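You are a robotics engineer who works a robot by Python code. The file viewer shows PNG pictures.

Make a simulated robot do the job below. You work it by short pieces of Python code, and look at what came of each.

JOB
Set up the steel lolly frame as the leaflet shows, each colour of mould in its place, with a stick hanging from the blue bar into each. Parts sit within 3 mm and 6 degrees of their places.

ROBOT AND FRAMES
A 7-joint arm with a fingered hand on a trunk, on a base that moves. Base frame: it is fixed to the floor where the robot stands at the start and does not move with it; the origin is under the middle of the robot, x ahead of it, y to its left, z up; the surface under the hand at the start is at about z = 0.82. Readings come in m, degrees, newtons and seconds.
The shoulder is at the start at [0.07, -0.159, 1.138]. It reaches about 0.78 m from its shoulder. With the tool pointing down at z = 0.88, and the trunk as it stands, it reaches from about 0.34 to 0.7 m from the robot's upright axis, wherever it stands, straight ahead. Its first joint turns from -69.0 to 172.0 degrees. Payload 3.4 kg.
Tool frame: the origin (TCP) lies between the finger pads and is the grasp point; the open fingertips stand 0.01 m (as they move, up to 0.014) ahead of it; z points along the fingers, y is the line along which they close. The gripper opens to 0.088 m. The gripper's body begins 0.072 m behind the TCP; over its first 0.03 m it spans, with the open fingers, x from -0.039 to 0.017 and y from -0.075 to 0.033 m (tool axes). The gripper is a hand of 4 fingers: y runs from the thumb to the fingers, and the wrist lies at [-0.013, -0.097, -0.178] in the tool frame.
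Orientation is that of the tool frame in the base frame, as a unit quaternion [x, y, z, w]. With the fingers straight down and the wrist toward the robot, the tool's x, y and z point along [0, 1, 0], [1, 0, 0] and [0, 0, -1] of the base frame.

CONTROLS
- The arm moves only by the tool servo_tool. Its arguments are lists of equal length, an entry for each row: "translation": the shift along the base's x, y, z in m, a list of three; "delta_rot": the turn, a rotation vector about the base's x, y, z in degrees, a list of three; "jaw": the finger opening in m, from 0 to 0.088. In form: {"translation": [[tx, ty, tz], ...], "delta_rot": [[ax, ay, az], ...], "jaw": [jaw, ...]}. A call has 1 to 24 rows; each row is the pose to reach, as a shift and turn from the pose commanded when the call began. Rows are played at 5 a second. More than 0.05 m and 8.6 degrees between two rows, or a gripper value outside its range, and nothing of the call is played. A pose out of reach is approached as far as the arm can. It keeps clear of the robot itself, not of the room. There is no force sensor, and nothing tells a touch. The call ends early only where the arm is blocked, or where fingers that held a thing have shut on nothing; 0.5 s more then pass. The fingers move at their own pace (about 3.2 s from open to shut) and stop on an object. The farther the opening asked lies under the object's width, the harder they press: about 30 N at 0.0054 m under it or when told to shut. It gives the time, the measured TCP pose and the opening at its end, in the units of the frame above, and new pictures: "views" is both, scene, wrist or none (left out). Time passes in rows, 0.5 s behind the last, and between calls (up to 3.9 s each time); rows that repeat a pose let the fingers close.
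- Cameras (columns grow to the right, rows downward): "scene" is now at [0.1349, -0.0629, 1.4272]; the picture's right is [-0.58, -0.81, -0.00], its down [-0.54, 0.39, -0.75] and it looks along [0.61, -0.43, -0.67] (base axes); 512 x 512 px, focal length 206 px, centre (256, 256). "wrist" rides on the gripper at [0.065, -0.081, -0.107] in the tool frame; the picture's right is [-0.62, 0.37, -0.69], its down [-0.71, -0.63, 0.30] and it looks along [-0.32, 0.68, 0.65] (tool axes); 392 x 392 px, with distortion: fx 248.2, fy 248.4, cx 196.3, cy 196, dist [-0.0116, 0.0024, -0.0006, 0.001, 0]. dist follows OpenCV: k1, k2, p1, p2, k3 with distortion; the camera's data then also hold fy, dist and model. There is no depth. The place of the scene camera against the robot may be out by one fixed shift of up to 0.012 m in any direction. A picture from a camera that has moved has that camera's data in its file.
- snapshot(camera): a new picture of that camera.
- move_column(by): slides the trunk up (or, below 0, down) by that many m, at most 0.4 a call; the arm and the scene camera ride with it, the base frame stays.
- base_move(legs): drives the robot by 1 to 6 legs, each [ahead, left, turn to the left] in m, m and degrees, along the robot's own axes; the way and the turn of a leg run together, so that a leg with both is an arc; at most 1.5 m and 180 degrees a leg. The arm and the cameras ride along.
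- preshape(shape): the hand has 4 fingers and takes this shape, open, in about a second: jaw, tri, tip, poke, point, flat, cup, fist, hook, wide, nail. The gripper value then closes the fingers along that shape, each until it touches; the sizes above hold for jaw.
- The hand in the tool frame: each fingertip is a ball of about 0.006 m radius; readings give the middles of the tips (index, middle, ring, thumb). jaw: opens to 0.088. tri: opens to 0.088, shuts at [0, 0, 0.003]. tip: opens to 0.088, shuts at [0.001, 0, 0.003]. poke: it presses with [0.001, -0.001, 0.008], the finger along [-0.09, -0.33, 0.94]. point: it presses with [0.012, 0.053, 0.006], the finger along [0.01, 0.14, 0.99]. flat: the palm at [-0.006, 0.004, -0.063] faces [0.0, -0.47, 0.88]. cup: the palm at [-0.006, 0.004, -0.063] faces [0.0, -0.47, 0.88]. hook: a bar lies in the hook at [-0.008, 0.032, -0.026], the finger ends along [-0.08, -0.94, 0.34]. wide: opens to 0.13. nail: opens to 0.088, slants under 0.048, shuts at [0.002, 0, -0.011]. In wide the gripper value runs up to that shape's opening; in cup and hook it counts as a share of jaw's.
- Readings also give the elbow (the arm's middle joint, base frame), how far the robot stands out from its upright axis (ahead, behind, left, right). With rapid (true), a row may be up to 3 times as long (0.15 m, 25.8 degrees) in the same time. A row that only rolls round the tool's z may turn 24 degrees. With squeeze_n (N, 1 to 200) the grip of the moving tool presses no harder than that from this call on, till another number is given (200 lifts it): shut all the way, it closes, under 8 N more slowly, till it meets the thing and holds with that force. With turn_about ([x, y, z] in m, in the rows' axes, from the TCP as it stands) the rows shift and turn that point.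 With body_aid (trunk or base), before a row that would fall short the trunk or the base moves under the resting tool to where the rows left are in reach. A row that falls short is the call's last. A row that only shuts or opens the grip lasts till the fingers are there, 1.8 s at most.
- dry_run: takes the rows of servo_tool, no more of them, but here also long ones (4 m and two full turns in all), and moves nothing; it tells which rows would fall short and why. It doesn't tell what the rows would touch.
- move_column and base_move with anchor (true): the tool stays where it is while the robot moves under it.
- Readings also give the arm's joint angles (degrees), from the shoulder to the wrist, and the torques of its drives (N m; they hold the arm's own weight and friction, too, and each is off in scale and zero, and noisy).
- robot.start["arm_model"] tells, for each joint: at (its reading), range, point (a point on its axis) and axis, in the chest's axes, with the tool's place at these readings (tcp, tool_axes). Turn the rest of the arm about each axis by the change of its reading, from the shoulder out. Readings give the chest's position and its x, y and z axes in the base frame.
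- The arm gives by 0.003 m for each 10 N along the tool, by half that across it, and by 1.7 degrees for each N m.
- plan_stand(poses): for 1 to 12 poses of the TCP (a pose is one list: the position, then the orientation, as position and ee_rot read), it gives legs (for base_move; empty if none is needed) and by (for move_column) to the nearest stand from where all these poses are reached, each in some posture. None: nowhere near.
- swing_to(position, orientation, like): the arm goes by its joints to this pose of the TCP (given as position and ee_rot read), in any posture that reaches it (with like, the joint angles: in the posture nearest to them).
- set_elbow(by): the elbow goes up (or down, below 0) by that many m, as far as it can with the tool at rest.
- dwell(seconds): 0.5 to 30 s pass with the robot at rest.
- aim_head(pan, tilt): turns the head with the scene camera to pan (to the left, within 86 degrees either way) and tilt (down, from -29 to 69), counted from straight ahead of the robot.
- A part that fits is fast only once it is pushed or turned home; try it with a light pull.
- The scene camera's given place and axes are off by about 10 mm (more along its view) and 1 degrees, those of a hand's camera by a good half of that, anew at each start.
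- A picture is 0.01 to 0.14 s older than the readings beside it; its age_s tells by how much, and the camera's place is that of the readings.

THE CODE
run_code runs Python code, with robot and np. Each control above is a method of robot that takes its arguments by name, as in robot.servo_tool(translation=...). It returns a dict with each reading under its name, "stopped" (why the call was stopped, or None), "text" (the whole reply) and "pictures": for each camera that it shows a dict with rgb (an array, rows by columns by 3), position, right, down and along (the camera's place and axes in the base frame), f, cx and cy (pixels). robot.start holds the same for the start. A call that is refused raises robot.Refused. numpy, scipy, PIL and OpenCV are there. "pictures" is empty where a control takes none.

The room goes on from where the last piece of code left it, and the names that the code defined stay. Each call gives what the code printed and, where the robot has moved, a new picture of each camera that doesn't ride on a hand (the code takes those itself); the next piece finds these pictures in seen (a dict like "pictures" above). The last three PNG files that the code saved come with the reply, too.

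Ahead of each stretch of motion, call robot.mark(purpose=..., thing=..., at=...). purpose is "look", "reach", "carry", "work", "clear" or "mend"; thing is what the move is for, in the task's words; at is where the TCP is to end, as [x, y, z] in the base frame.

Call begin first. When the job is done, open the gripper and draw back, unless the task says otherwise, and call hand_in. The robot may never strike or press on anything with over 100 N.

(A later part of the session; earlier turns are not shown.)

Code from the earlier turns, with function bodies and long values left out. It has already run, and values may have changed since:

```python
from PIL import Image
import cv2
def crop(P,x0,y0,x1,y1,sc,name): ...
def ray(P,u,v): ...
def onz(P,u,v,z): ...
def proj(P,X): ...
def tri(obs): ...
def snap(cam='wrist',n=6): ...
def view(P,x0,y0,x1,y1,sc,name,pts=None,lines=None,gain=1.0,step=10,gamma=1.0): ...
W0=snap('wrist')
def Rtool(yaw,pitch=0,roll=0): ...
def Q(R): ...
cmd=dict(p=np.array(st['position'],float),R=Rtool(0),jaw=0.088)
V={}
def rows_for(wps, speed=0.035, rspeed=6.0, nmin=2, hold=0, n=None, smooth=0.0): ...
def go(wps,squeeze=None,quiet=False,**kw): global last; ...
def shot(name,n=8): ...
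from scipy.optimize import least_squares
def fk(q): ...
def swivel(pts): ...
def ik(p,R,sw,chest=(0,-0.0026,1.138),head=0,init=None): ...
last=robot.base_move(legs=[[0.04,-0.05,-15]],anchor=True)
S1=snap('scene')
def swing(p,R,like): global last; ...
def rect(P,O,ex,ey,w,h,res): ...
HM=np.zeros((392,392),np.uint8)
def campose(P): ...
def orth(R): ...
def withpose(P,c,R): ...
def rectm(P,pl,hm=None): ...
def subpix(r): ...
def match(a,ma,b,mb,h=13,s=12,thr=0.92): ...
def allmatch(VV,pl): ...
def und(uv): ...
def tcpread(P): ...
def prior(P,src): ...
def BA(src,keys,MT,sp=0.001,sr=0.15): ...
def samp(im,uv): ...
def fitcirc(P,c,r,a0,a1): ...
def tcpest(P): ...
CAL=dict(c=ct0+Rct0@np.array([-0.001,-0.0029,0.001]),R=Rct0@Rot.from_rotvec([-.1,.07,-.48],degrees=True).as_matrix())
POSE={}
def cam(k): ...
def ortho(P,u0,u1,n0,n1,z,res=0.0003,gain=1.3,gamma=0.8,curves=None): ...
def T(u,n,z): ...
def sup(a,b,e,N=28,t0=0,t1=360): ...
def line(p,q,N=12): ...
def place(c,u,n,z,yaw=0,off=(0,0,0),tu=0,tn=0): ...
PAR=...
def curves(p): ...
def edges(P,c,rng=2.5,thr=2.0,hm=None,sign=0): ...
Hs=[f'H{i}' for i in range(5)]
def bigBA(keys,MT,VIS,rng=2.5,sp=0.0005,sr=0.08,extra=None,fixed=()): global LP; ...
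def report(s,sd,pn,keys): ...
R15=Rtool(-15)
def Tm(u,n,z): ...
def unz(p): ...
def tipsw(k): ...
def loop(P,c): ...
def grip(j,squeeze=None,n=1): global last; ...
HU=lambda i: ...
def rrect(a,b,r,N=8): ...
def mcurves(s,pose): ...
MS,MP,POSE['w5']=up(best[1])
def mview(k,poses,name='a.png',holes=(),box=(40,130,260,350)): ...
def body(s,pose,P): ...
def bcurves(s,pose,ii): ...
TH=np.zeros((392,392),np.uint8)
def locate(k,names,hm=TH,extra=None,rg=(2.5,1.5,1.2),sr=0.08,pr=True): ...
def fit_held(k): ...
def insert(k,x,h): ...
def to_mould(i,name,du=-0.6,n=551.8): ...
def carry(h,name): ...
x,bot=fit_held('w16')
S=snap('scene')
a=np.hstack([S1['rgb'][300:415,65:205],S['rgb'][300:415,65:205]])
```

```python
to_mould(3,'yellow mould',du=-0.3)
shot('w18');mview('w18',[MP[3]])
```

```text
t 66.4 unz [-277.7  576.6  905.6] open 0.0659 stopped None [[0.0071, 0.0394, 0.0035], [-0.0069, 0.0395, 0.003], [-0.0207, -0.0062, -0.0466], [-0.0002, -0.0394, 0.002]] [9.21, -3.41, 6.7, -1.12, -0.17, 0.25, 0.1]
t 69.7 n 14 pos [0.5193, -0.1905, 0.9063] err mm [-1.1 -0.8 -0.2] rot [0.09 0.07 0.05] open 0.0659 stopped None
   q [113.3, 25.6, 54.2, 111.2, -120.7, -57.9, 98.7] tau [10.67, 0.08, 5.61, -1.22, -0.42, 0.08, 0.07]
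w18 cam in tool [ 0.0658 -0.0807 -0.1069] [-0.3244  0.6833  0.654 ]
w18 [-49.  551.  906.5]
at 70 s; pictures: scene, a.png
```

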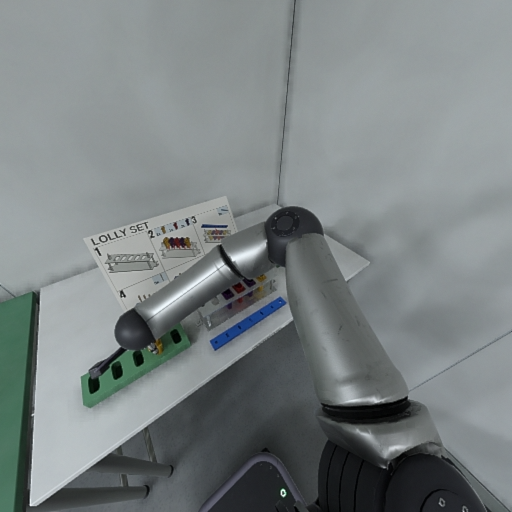

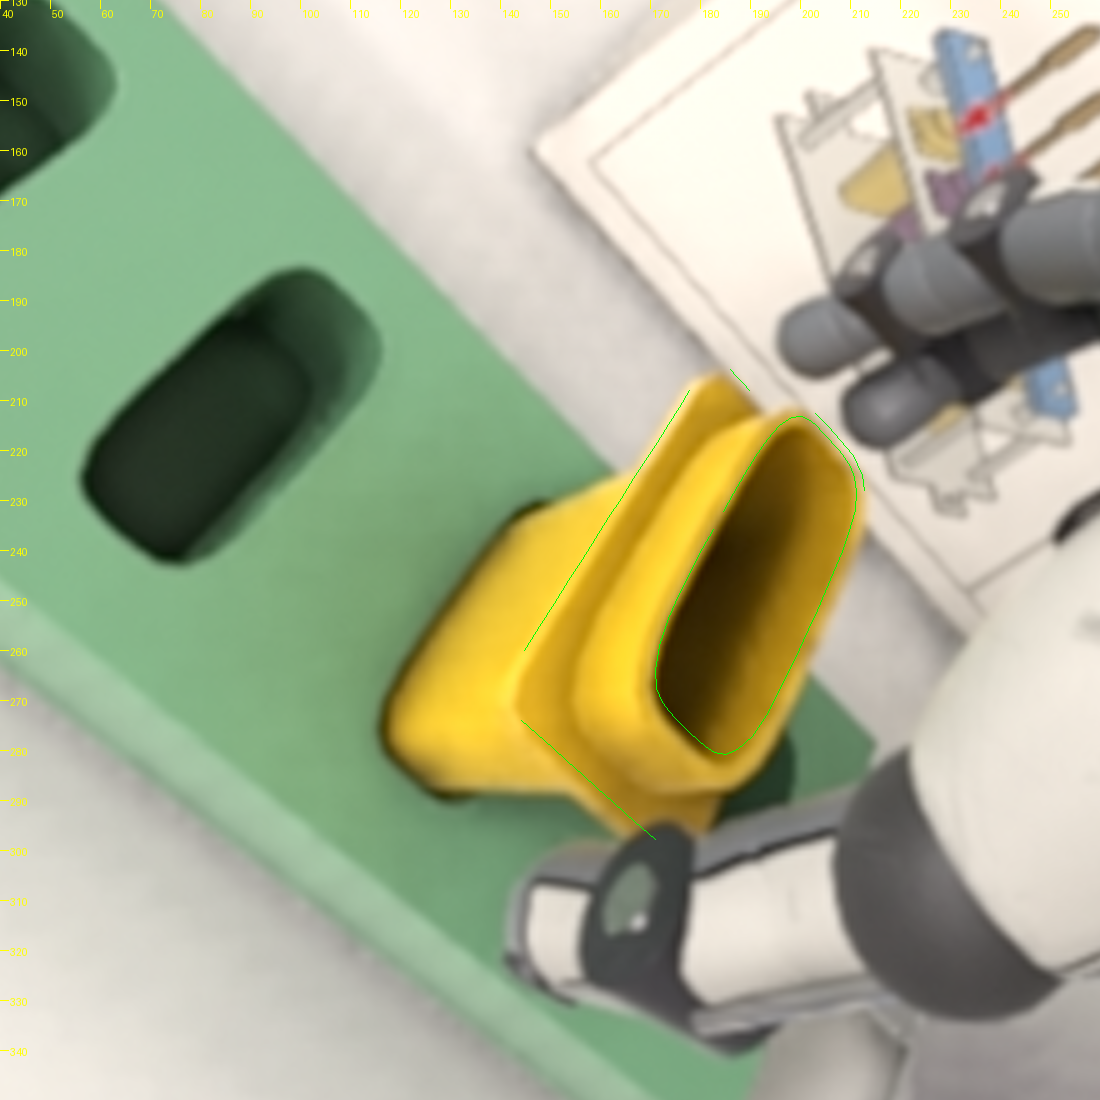

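```python
carry(0,'yellow mould')
shot('w19')
C=curves(PAR);h0=tuple(c[np.r_[0:5,21:28]] for c in C['H0'])
locate('w19',['Fb','Fl'],extra=[(h0,0)])
x,bot=fit_held('w19');print('hole',HU(0),PAR['fn'])
```

```text
t 71.8 unz [-49.6 550.7 906.3] open 0.0395 stopped None [[0.0083, 0.0249, 0.0038], [-0.0073, 0.0256, 0.0035], [-0.0209, -0.0059, -0.0526], [-0.0003, -0.0279, 0.0033]] [11.31, 0.62, 5.84, -1.44, -0.33, 0.01, 0.06]
t 74.9 n 13 pos [0.4942, -0.3754, 0.9848] err mm [ 0.7 -0.6 -0.2] rot [0.11 0.23 0.05] open 0.0393 stopped None
   q [126.7, 59.2, 51.1, 112.6, -107.3, -54.4, 58.9] tau [8.63, -2.53, 6.6, -1.32, -0.36, 0.37, 0.07]
w19 cam in tool [ 0.0657 -0.0807 -0.1064] [-0.3234  0.6842  0.6537]
locate w19 tcp [-234.57  574.46  985.15] shift [-0.51 -0.22  0.38] vs cmd [-0.29  0.8   0.15] cost 7.7 37
mould rim [-233.47  572.85  987.2    -0.54   -0.41   -0.22] bottom [-233.76  573.37  909.01] rel [ 1.1  -1.62  2.05] cost 20.2 70
hole -234.28756479323113 572.6341231729729
at 75 s; pictures: scene, a.png
```

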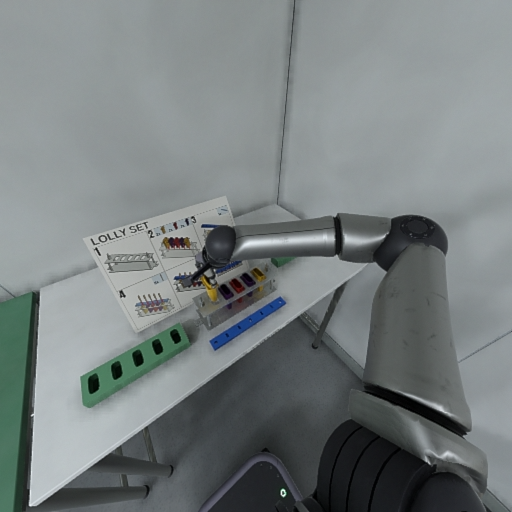

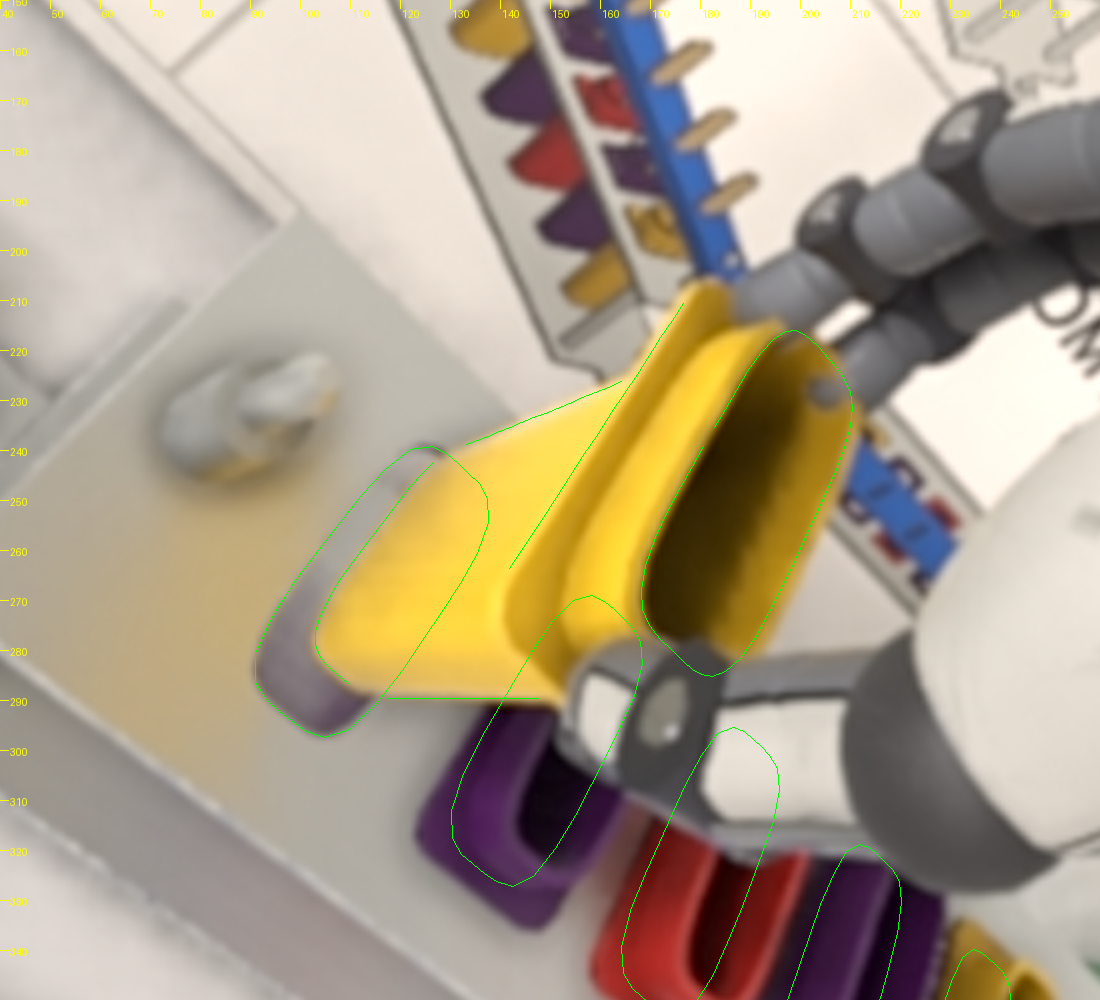

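```python
insert('w19',x,0)
shot('w20');locate('w20',['Fb','Fl']);mview('w20',[[HU(0),PAR['fn'],PAR['fz']+13,0,0,0]],box=(40,130,250,350))
view(cam('w20'),0,0,392,392,3,'b.png',gain=1.2,step=20)
```

```text
t 77.0 n 8 pos [0.4953, -0.3747, 0.9079] err mm [2.1 1.1 1.3] rot [-0.01 -0.24  0.16] open 0.039 stopped None
   q [117.7, 57.3, 46.6, 111.6, -120.3, -46.0, 68.2] tau [8.29, -1.98, 5.17, -0.66, 0.02, 0.28, -0.04]
w20 cam in tool [ 0.0639 -0.081  -0.1056] [-0.3263  0.6836  0.6529]
locate w20 tcp [-234.83  575.49  907.71] shift [-0.74  0.1   0.19] vs cmd [0.54 1.86 1.06] cost 6.2 25
w20 [-234.1  575.4  907.5]
at 77 s; pictures: scene, a.png, b.png
```

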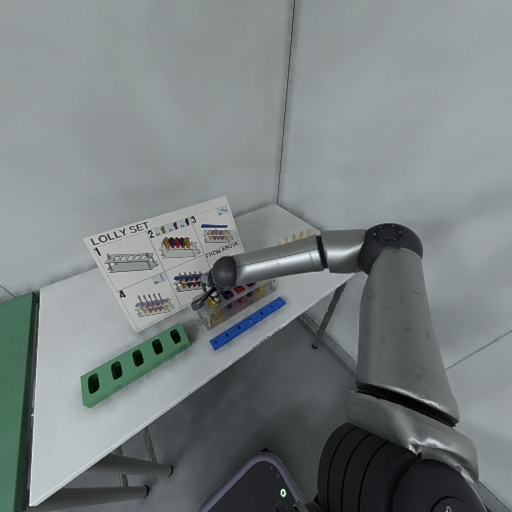

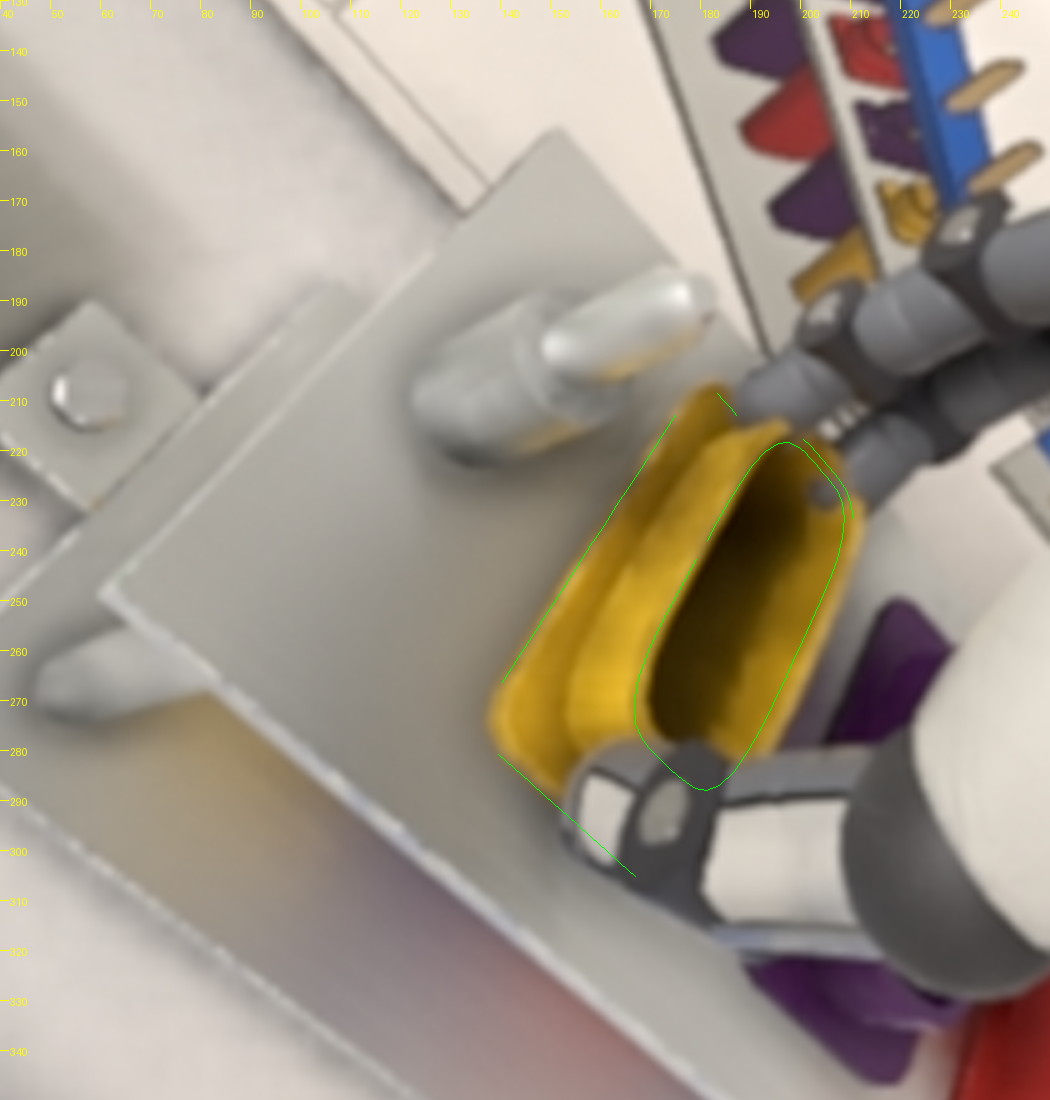

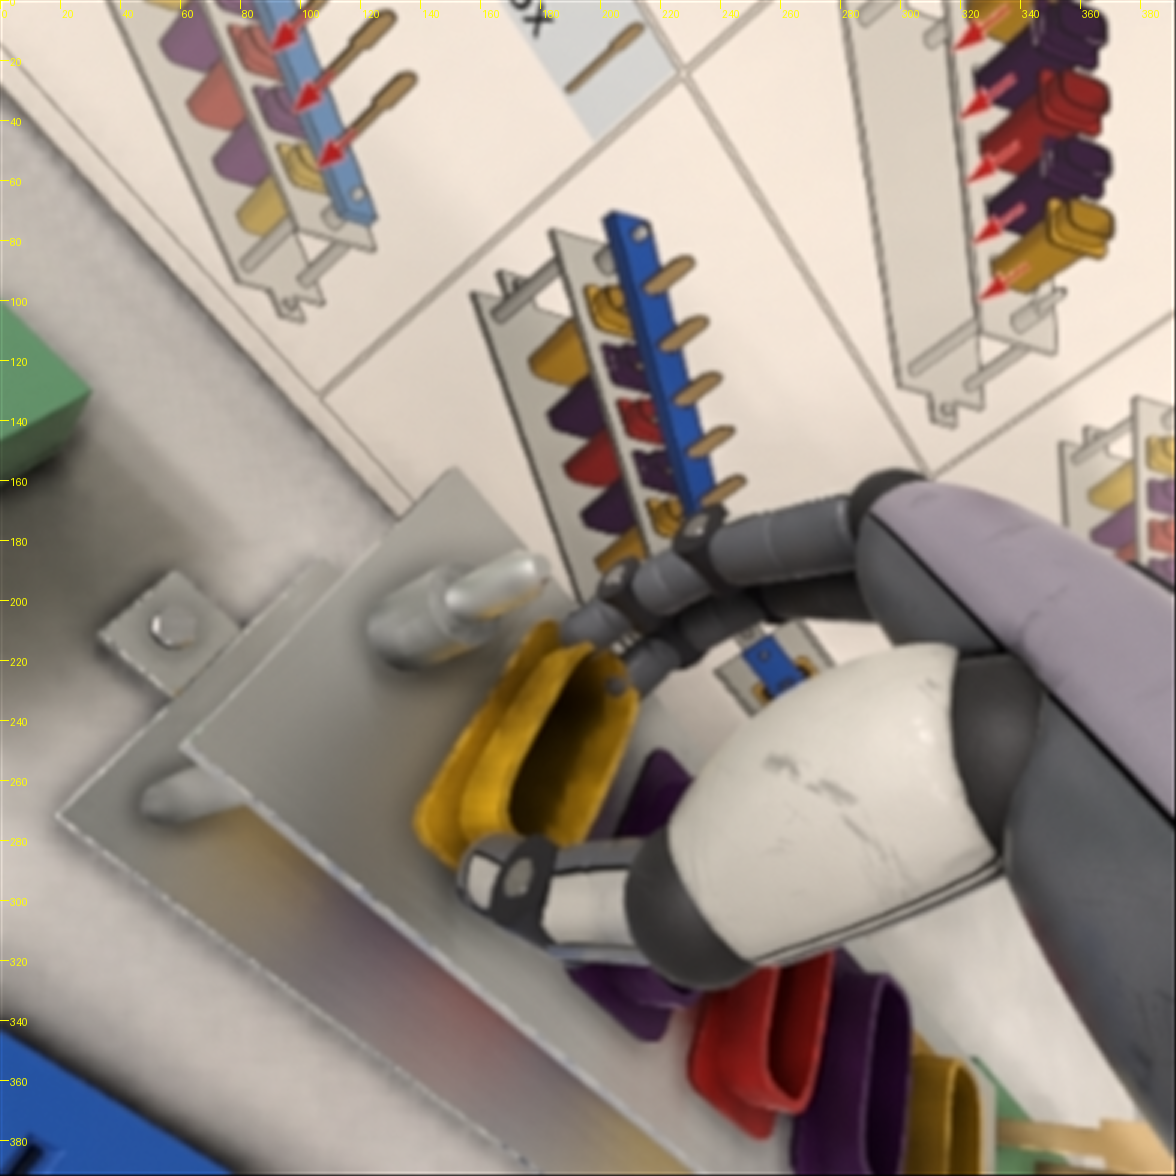

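```python
def tr(*o):
    X,r=tri([(cam(k),u,v) for k,u,v in o]);return unz(X).round(2),np.abs(r).max()
print('baseFL',tr(('w20',18.7,272),('w3',114,301.5),('w0',7,109.5)))
print('tab',tr(('w20',58,190),('w3',129.3,247.5)))
print('pin top',tr(('w20',177.5,190),('w19',103.5,225.5),('w17',111.5,117.5),('w16',53.3,178.5),('w3',210.5,264.5)))
print('pin shoulder',tr(('w20',155,202),('w17',94.5,138),('w19',93,232)))
Pt=withpose(W0,CAL['c'],CAL['R'])
for nm,(u,v) in dict(dip66=(214,183),pip66=(238,169),dip41=(207,192),pip41=(234,174),mcp=(293,168)).items():
    o,d=ray(Pt,u,v);print(nm,[(o+d*(xx-o[0])/d[0]).round(4) for xx in (0.008,0.014)])
def circ(r,u,n,z): return place(sup(r,r,2,30),u,n,z)
ims=[]
for k,b in (('w20',(110,170,200,240)),('w17',(45,100,135,170))):
    P=cam(k);u=PAR['fu']+121
    view(P,*b,10,'t.png',gain=1.2,gamma=1.5,lines=[loop(P,circ(r,u,PAR['fn'],PAR['fz']+h)) for r,h in((7,0),(7,20),(3.5,20),(3.5,34),(2.3,38))]);ims.append(np.array(Image.open('t.png')))
Image.fromarray(np.vstack(ims)).save('a.png')
def boxl(P,u,n,z0,z1,L,W):
    c=lambda z:[Tm(u+a*L,n+b*W,z) for a,b in((1,1),(-1,1),(-1,-1),(1,-1),(1,1))]
    dens=lambda q:np.vstack([np.linspace(q[i],q[i+1],20) for i in range(len(q)-1)])
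    return [proj(P,dens(c(z0))),proj(P,dens(c(z1)))]
P=cam('w0');view(P,30,230,130,300,10,'b.png',gain=1.2,lines=boxl(P,PAR['bu'],PAR['bn'],820.3,PAR['bz'],135.5,16))
P=cam('w3');view(P,45,310,145,390,10,'c.png',gain=1.2,lines=boxl(P,PAR['bu'],PAR['bn'],820.3,PAR['bz'],135.5,16))
```

```text
baseFL (array([-182.73,  527.91,  825.57]), np.float64(1.3))
tab (array([-160.29,  584.38,  825.26]), np.float64(0.21))
pin top (array([-197.02,  572.26,  934.23]), np.float64(1.15))
pin shoulder (array([-197.67,  572.15,  916.67]), np.float64(1.33))
dip66 [array([ 0.008 ,  0.0534, -0.0012]), array([ 0.014 ,  0.0401, -0.0117])]
pip66 [array([ 0.008 ,  0.0583, -0.0212]), array([ 0.014 ,  0.0445, -0.0297])]
dip41 [array([0.008 , 0.0443, 0.0015]), array([ 0.014 ,  0.0318, -0.0093])]
pip41 [array([ 0.008 ,  0.0534, -0.0194]), array([ 0.014 ,  0.0401, -0.0281])]
mcp [array([ 0.008 ,  0.0307, -0.0638]), array([ 0.014 ,  0.0197, -0.0681])]
at 77 s; pictures: a.png, b.png, c.png
```

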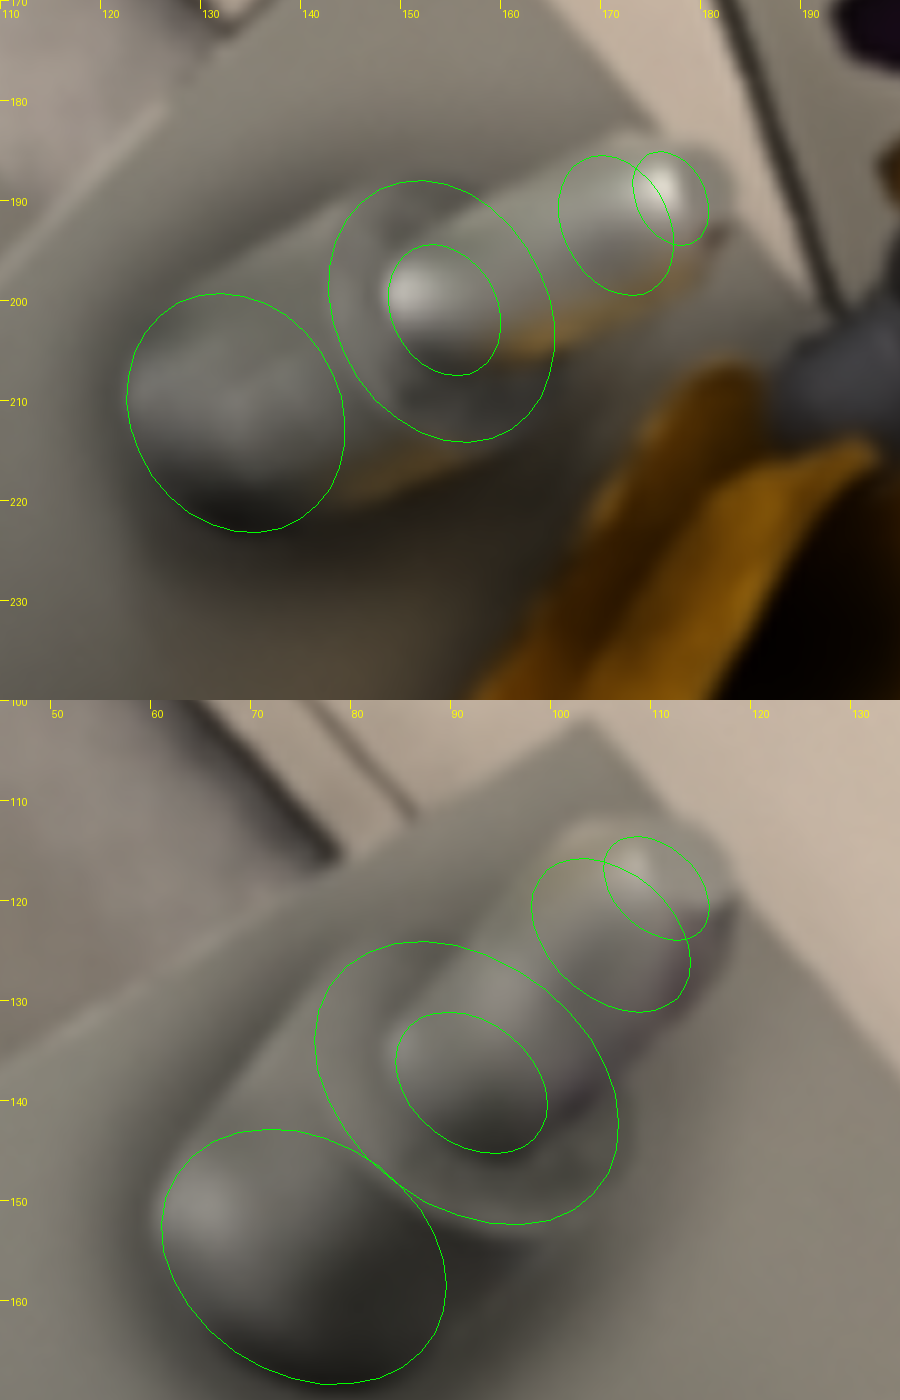

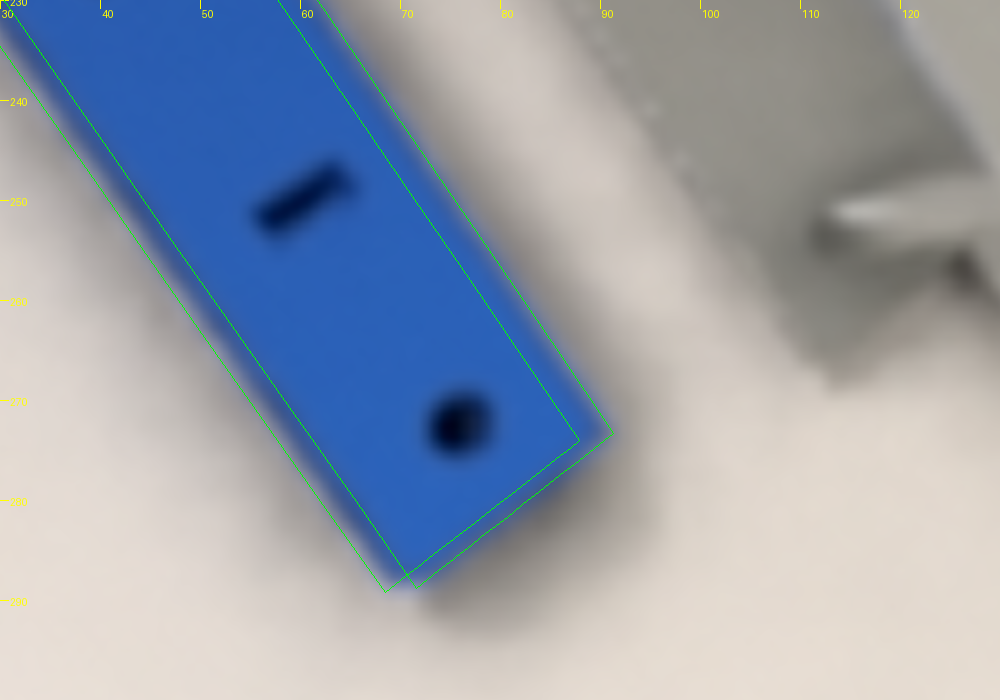

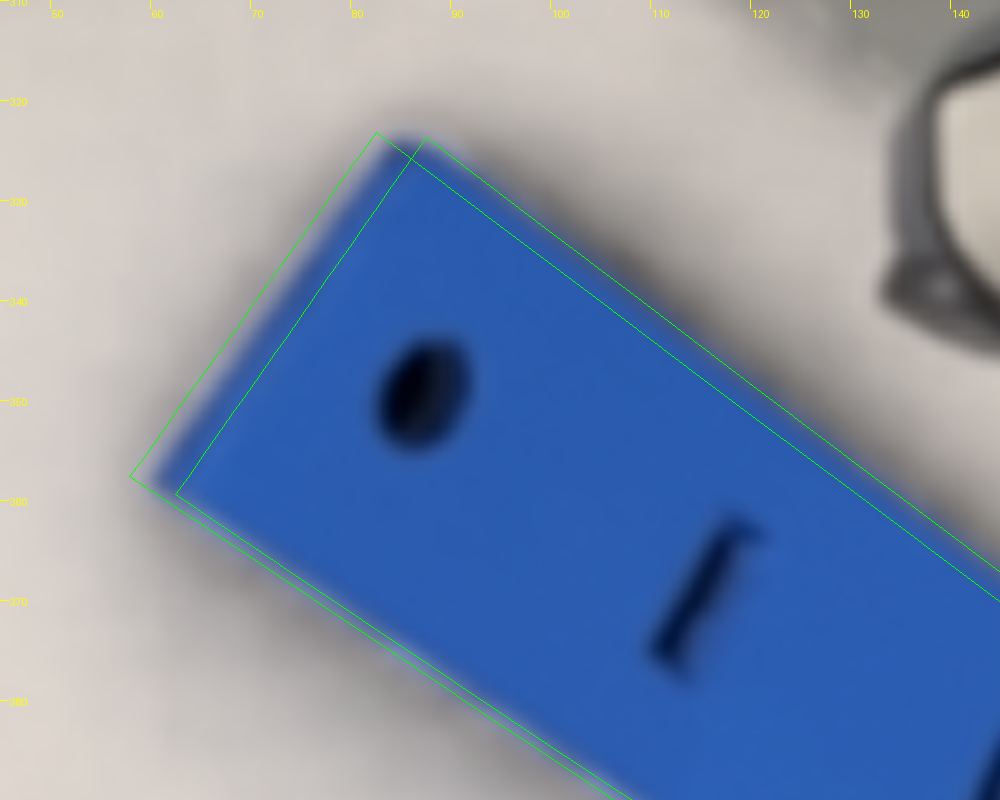

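```python
a=unz(cmd['p'])
robot.mark(purpose='clear',thing='yellow mould',at=Tm(a[0],a[1],940).tolist())
grip(0.064)
robot.mark(purpose='reach',thing='blue bar',at=Tm(PAR['bu'],PAR['bn'],832.5).tolist())
wps=[(Tm(a[0],a[1],942),R15,0.064),(Tm(-285,478,940),R15,0.056),(Tm(PAR['bu'],466,900),R15,0.052),(Tm(PAR['bu'],467,872),R15,0.052),(Tm(PAR['bu'],476,852),R15,0.052)]
rows,_=rows_for(wps,speed=0.024,smooth=0.6);d=robot.dry_run(**rows)['text'];assert d.startswith('every'),d
go(wps,speed=0.024,smooth=0.6)
shot('w21');P=cam('w21');print(unz(tcpest(V['w21'])[0]),last['fingertips'])
view(P,0,0,392,392,3,'a.png',gain=1.3,step=20,lines=boxl(P,PAR['bu'],PAR['bn'],823.5,PAR['bz'],135.5,16))
Image.fromarray(ortho(P,-0.45,-0.16,0.45,0.52,PAR['bz']/1000,res=0.0002)).save('b.png')
```

```text
t 78.3 unz [-235.7  574.3  906. ] open 0.0661 stopped None [[0.0084, 0.0376, 0.0035], [-0.0083, 0.0392, 0.0029], [-0.0208, -0.0063, -0.0475], [0.0001, -0.0389, 0.0025]] [9.77, -2.6, 6.65, -1.04, -0.22, 0.2, 0.03]
t 81.7 n 14 pos [0.3803, -0.4174, 0.8522] err mm [-0.4  0.9  0.2] rot [0.34 0.12 0.14] open 0.053 stopped None
   q [122.2, 85.3, 34.2, 126.9, -136.7, -46.1, 61.4] tau [4.88, -4.22, 5.87, 0.41, -0.33, 0.33, 0.08]
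w21 cam in tool [ 0.0656 -0.0806 -0.1071] [-0.3262  0.6835  0.653 ]
[-304.2922  475.5439  852.5614] [[0.0065, 0.0324, 0.004], [-0.0072, 0.0321, 0.0042], [-0.0209, -0.006, -0.0468], [0.0005, -0.0316, 0.0031]]
at 82 s; pictures: scene, a.png, b.png
```

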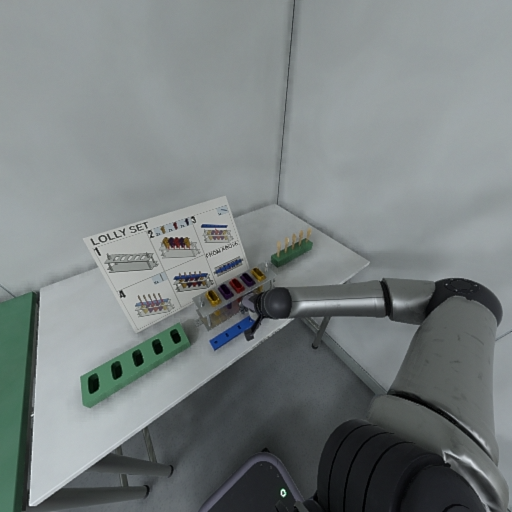

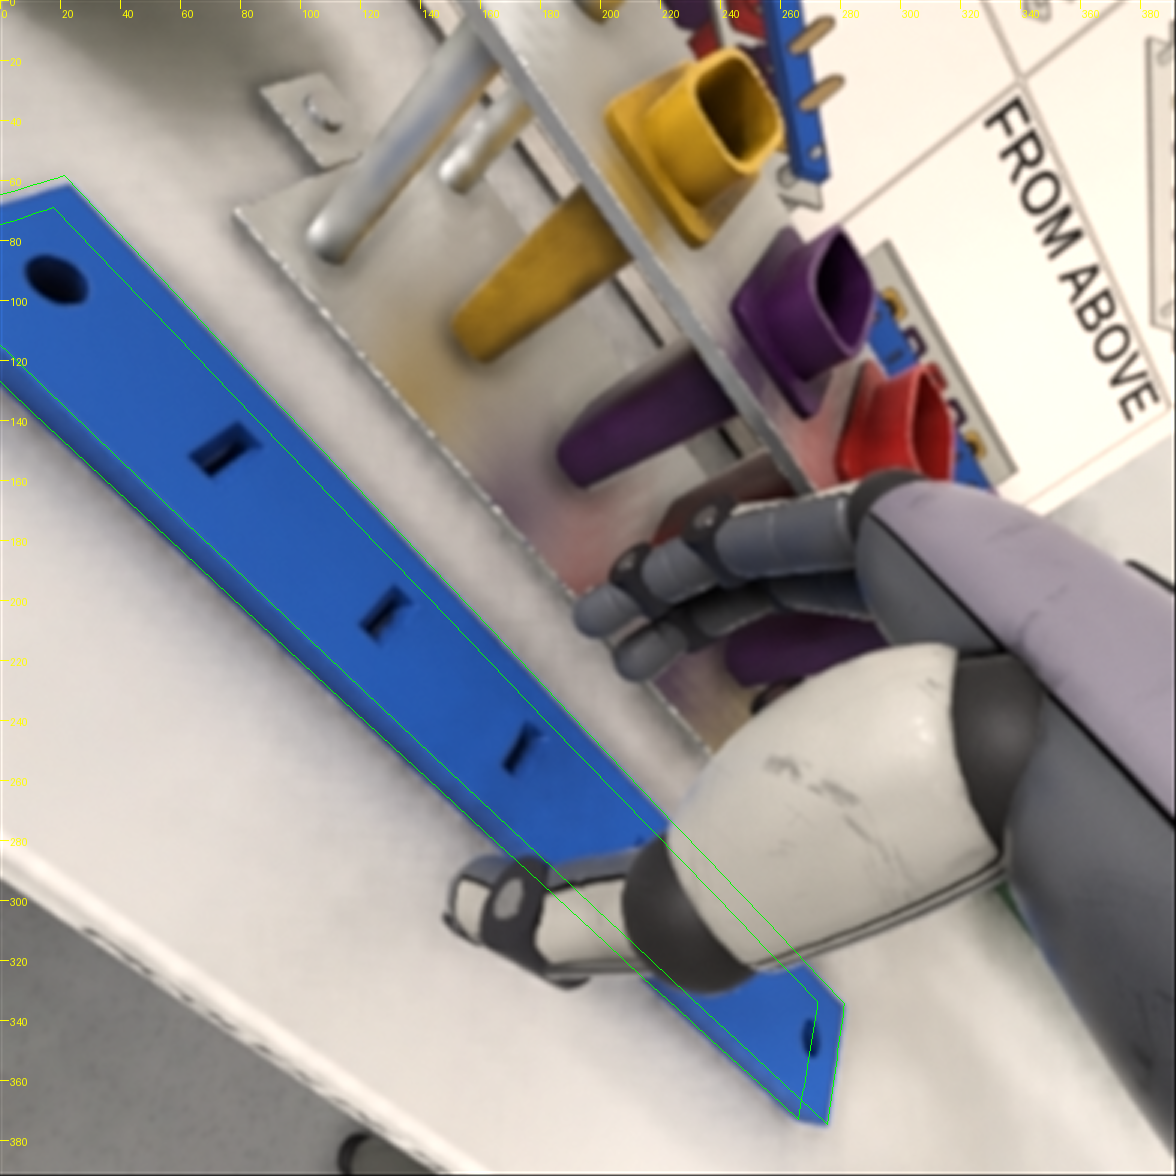

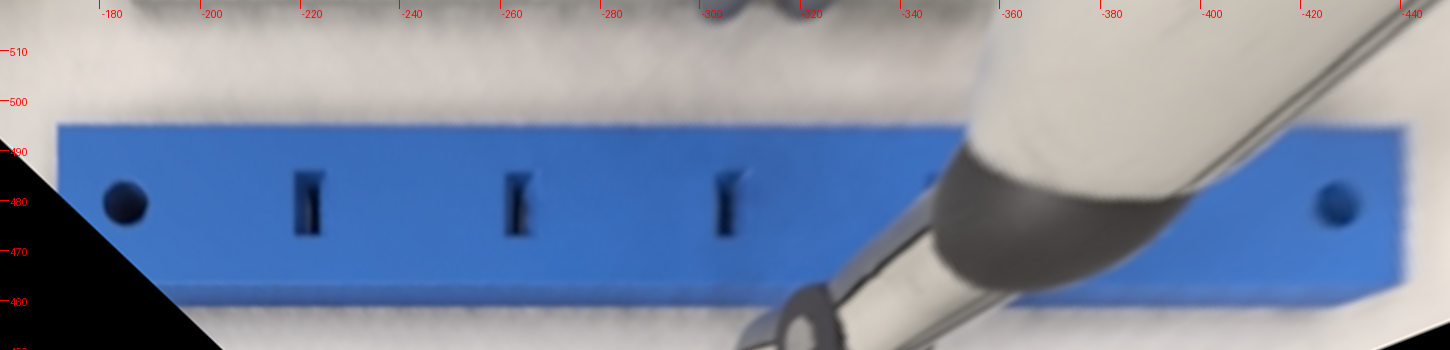

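```python
go([(Tm(-306.7,480.3,843),R15,0.052),(Tm(-306.7,480.3,832.8),R15,0.052)],speed=0.008)
shot('w22');print(unz(tcpest(V['w22'])[0]),last['fingertips'])
grip(0.0,15)
shot('w23');P=cam('w23');print(unz(tcpest(V['w23'])[0]))
view(P,0,0,392,392,3,'a.png',gain=1.3,step=20,lines=boxl(P,-306.2,479.3,824,PAR['bz'],135,16))
view(P,130,190,240,320,8,'b.png',gain=1.3,pts=proj(P,tipsw('w23')))
```

```text
t 82.9 n 4 pos [0.3851, -0.4209, 0.8341] err mm [ 0.6 -0.4  1.3] rot [-0.02 -0.16 -0.11] open 0.053 stopped None
   q [119.1, 82.1, 33.1, 124.4, -141.1, -42.6, 66.4] tau [5.36, -3.32, 5.97, 0.83, -0.28, 0.15, 0.03]
w22 cam in tool [ 0.0634 -0.0811 -0.1057] [-0.3225  0.6843  0.654 ]
[-307.3813  480.876   833.732 ] [[0.0065, 0.0324, 0.004], [-0.0072, 0.0321, 0.0042], [-0.0209, -0.006, -0.0468], [0.0005, -0.0316, 0.0031]]
t 85.1 unz [-306.7  479.6  833.7] open 0.0258 stopped None [[0.0085, 0.0173, 0.0028], [-0.0079, 0.0165, 0.0029], [-0.0212, -0.0059, -0.0511], [0.0004, -0.0226, 0.0026]] [5.29, -3.35, 5.25, 0.7, -0.11, 0.15, 0.02]
w23 cam in tool [ 0.0647 -0.081  -0.1071] [-0.3223  0.6831  0.6553]
[-306.5643  479.6306  833.9989]
at 85 s; pictures: scene, a.png, b.png
```

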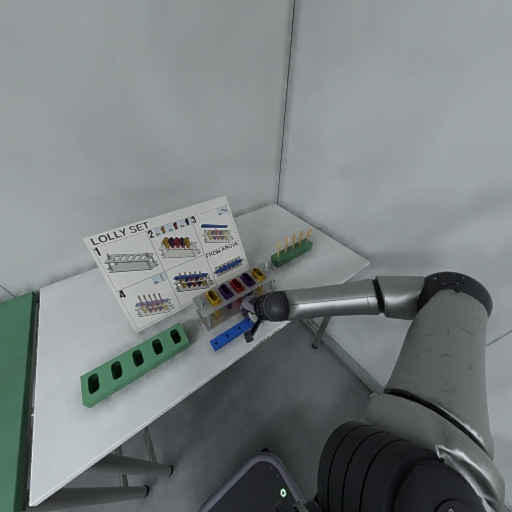

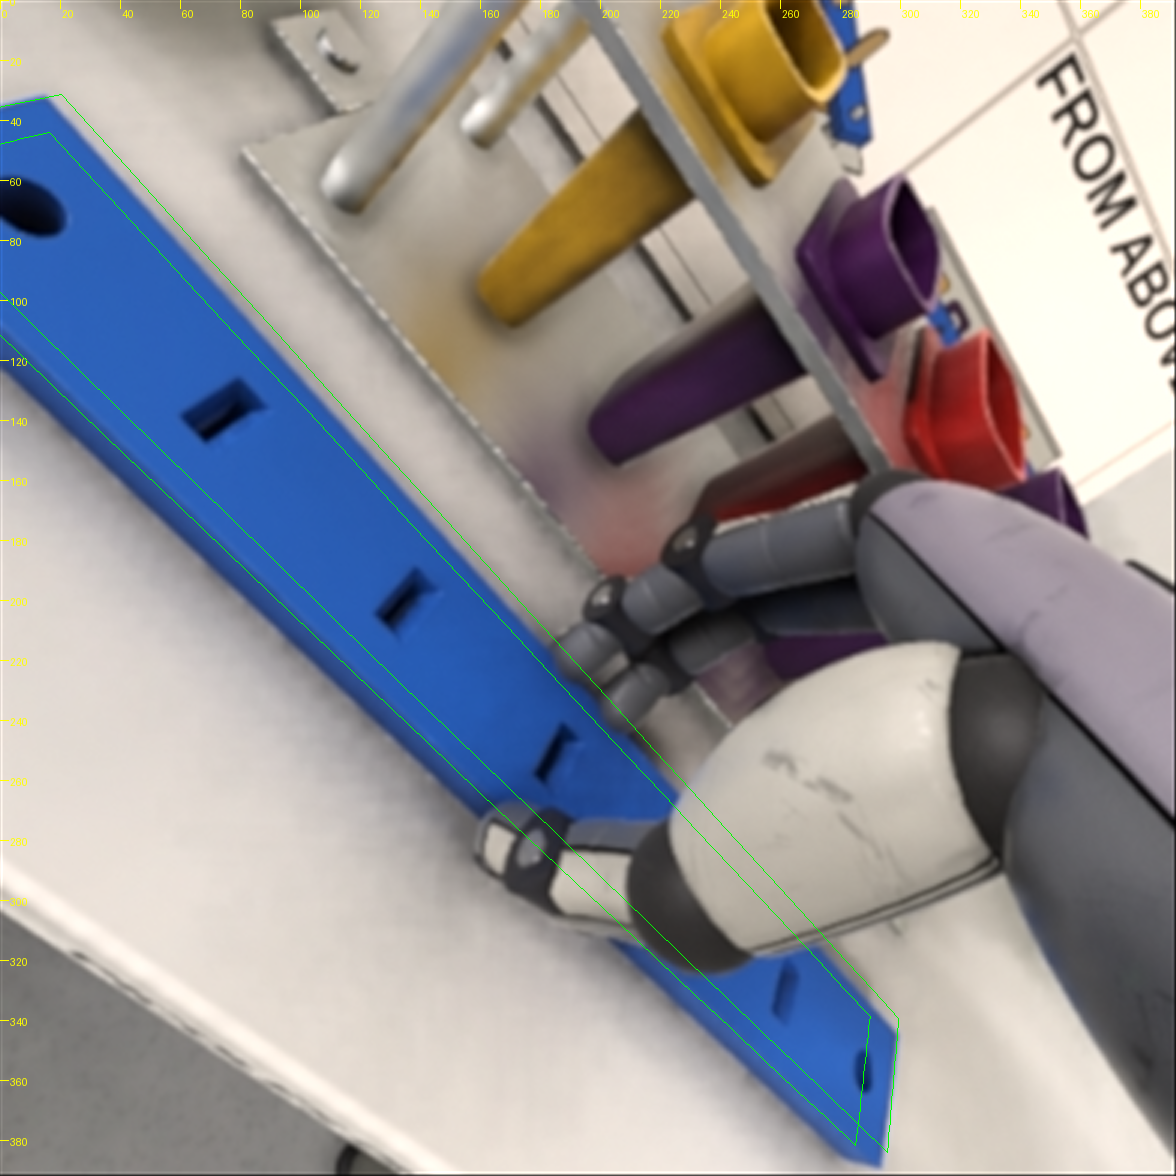

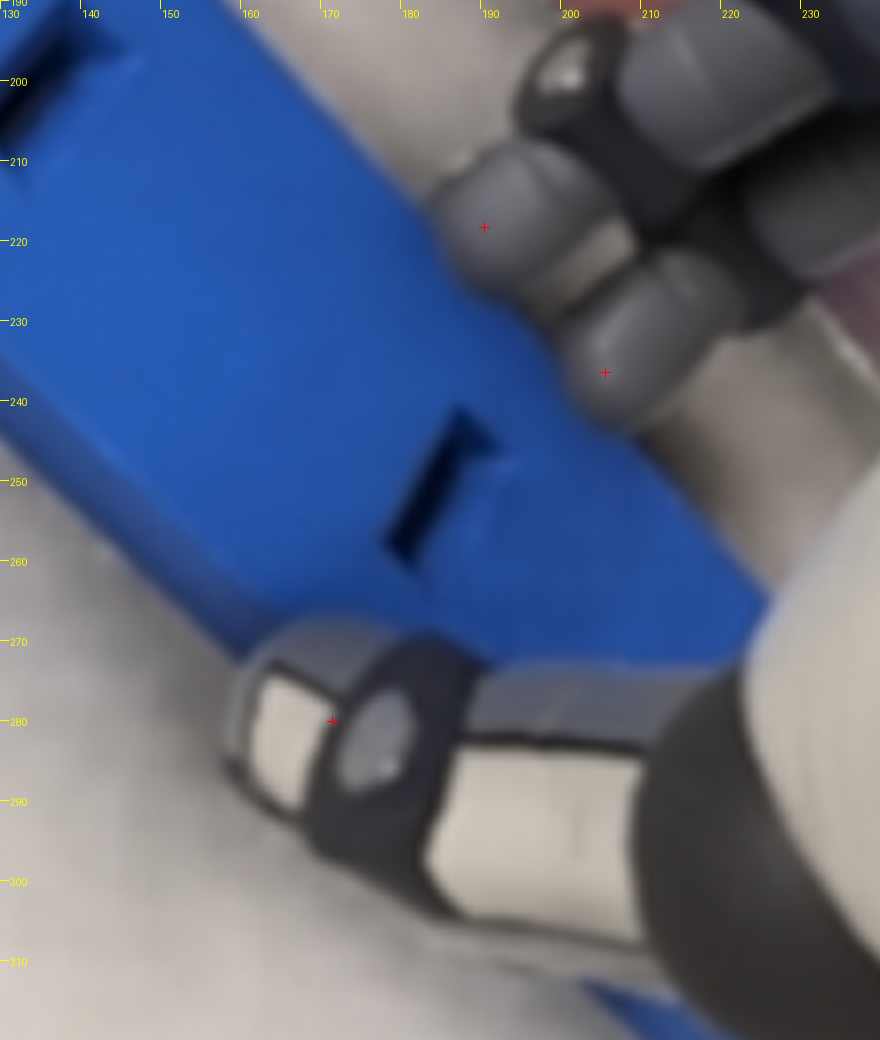

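```python
robot.mark(purpose='carry',thing='blue bar',at=Tm(PAR['fu'],575.5,926).tolist())
go([(Tm(-306.7,480.3,840),R15,None),(Tm(-307,477,855),R15,None)],speed=0.008)
shot('w24');print(unz(tcpest(V['w24'])[0]),last['fingertips'])
BM=np.zeros((392,392),np.uint8)
cv2.fillPoly(BM,[np.array([(153,285),(158,268),(170,262),(220,268),(225,255),(205,250),(180,222),(180,210),(195,188),(235,160),(300,150),(392,186),(392,392),(368,392),(325,300),(250,324),(230,331),(200,315),(165,303)],np.int32)],1)
BP=dict(L=135,W=16,T=8,h=121,r=4.5,sa=2.9,sb=6.4)
def barc(x,b=None):
    b=b or BP;u,n,z,yaw,tu,tn=x;F=lambda c,off=(0,0,0):place(c,u,n,z,yaw,off,tu,tn);L,W_=b['L'],b['W']
    d=dict(far=F(line((L+10,W_,0),(-L-10,W_,0),50)),near=F(line((-L-10,-W_,0),(L+10,-W_,0),50),(0,0,-b['T'])),neart=F(line((-L-10,-W_,0),(L+10,-W_,0),50)),
      le=F(line((L,-W_,0),(L,W_,0),12)),re=F(line((-L,W_,0),(-L,-W_,0),12)),hl=F(sup(b['r'],b['r'],2,24),(b['h'],0,0)),hr=F(sup(b['r'],b['r'],2,16),(-b['h'],0,0)))
    for i in range(3):
        d[f'sl{i}']=F(line((b['sa'],-b['sb']+1,0),(b['sa'],b['sb']-1,0),5),((2-i)*42,0,0))
    for i in range(1):
        d[f'sr{i}']=F(line((-b['sa'],b['sb']-1,0),(-b['sa'],-b['sb']+1,0),5),((2-i)*42,0,0))
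        d[f'sf{i}']=F(line((1.5,b['sb'],0),(-1.5,b['sb'],0),3),((2-i)*42,0,0));d[f'sn{i}']=F(line((-1.5,-b['sb'],0),(1.5,-b['sb'],0),3),((2-i)*42,0,0))
    return d
def fit_bar(k,x0,hm=BM,rgs=(6,4,2.5,1.5,1.2),name='a.png',use=None):
    P=cam(k);x=np.array(x0,float)
    for rg in rgs:
        E=[(nm,*edges(P,c,rg,hm=hm,thr=1.5)) for nm,c in barc(x).items() if (rg<2.6 or nm in('far','near','le','re')) and (use is None or nm in use)]
        def f(y):
            c=barc(y);return np.concatenate([((proj(P,c[nm][0][idx])-e)*nn).sum(1)/0.3 for nm,idx,e,nn in E if len(idx)]+[(y-x0)/20])
        s=least_squares(f,x,loss='soft_l1' if rg>2 else 'cauchy');x=s.x
    hl,hr=[unz(q) for q in place((np.array([[BP['h'],0,-8],[-BP['h'],0,-8]]),),*x[:4],(0,0,0),*x[4:])[0]]
    t=unz((POSE[k] if k in POSE else tcpest(V[k]))[0])
    print(k,'bar',x.round(2),'rel',(x[:3]-t).round(2),'holes',hl.round(2),hr.round(2),'cost',round(s.cost,1),len(s.fun))
    if name: view(P,0,0,392,392,3,name,gain=1.3,step=20,lines=[proj(P,c[0]) for c in barc(x).values()])
    return x
XB={}
XB['w21']=fit_bar('w21',[-306.2,479.3,832.3,0,0,0],hm=HM|TH,name=None)
XB['w22']=fit_bar('w22',[-306.2,479.3,832.3,0,0,0],hm=HM|TH,name=None)
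XB['w23']=fit_bar('w23',[-306.2,476.5,832.3,0,0,0],name=None)
XB['w24']=fit_bar('w24',[-306.5,473.5,854,0,0,0])
```

```text
t 86.3 n 4 pos [0.3813, -0.4192, 0.8549] err mm [ 0.   0.8 -0.1] rot [ 0.05 -0.25 -0.11] open 0.0191 stopped None
   q [123.0, 86.1, 34.2, 127.0, -136.3, -46.5, 60.3] tau [6.04, -3.46, 6.6, 1.0, -0.19, 0.23, -0.03]
w24 cam in tool [ 0.0631 -0.0807 -0.1052] [-0.3254  0.6821  0.6549]
[-306.9583  476.8969  854.2713] [[0.0066, 0.0141, 0.0026], [-0.0069, 0.0139, 0.0025], [-0.02, -0.0039, -0.0553], [-0.0002, -0.0183, 0.002]]
w21 bar [-305.86  478.96  832.16   -0.23   -0.49   -0.11] rel [ -1.57   3.42 -20.4 ] holes [-184.87  479.49  823.92] [-426.85  478.52  824.4 ] cost 61.8 175
w22 bar [-306.43  479.52  831.56   -0.34   -0.37   -0.13] rel [ 0.95 -1.36 -2.17] holes [-185.44  480.26  823.3 ] [-427.42  478.82  823.82] cost 56.6 168
w23 bar [-305.4   475.52  832.04   -0.4    -2.54   -0.03] rel [ 1.16 -4.11 -1.96] holes [-184.4  476.7  824. ] [-426.38  474.99  824.1 ] cost 62.3 168
w24 bar [-314.18  468.06  861.38    1.81  -10.17    3.55] rel [-7.22 -8.83  7.11] holes [-192.95  464.97  860.63] [-434.35  473.91  846.41] cost 31.3 72
at 86 s; pictures: scene, a.png
```

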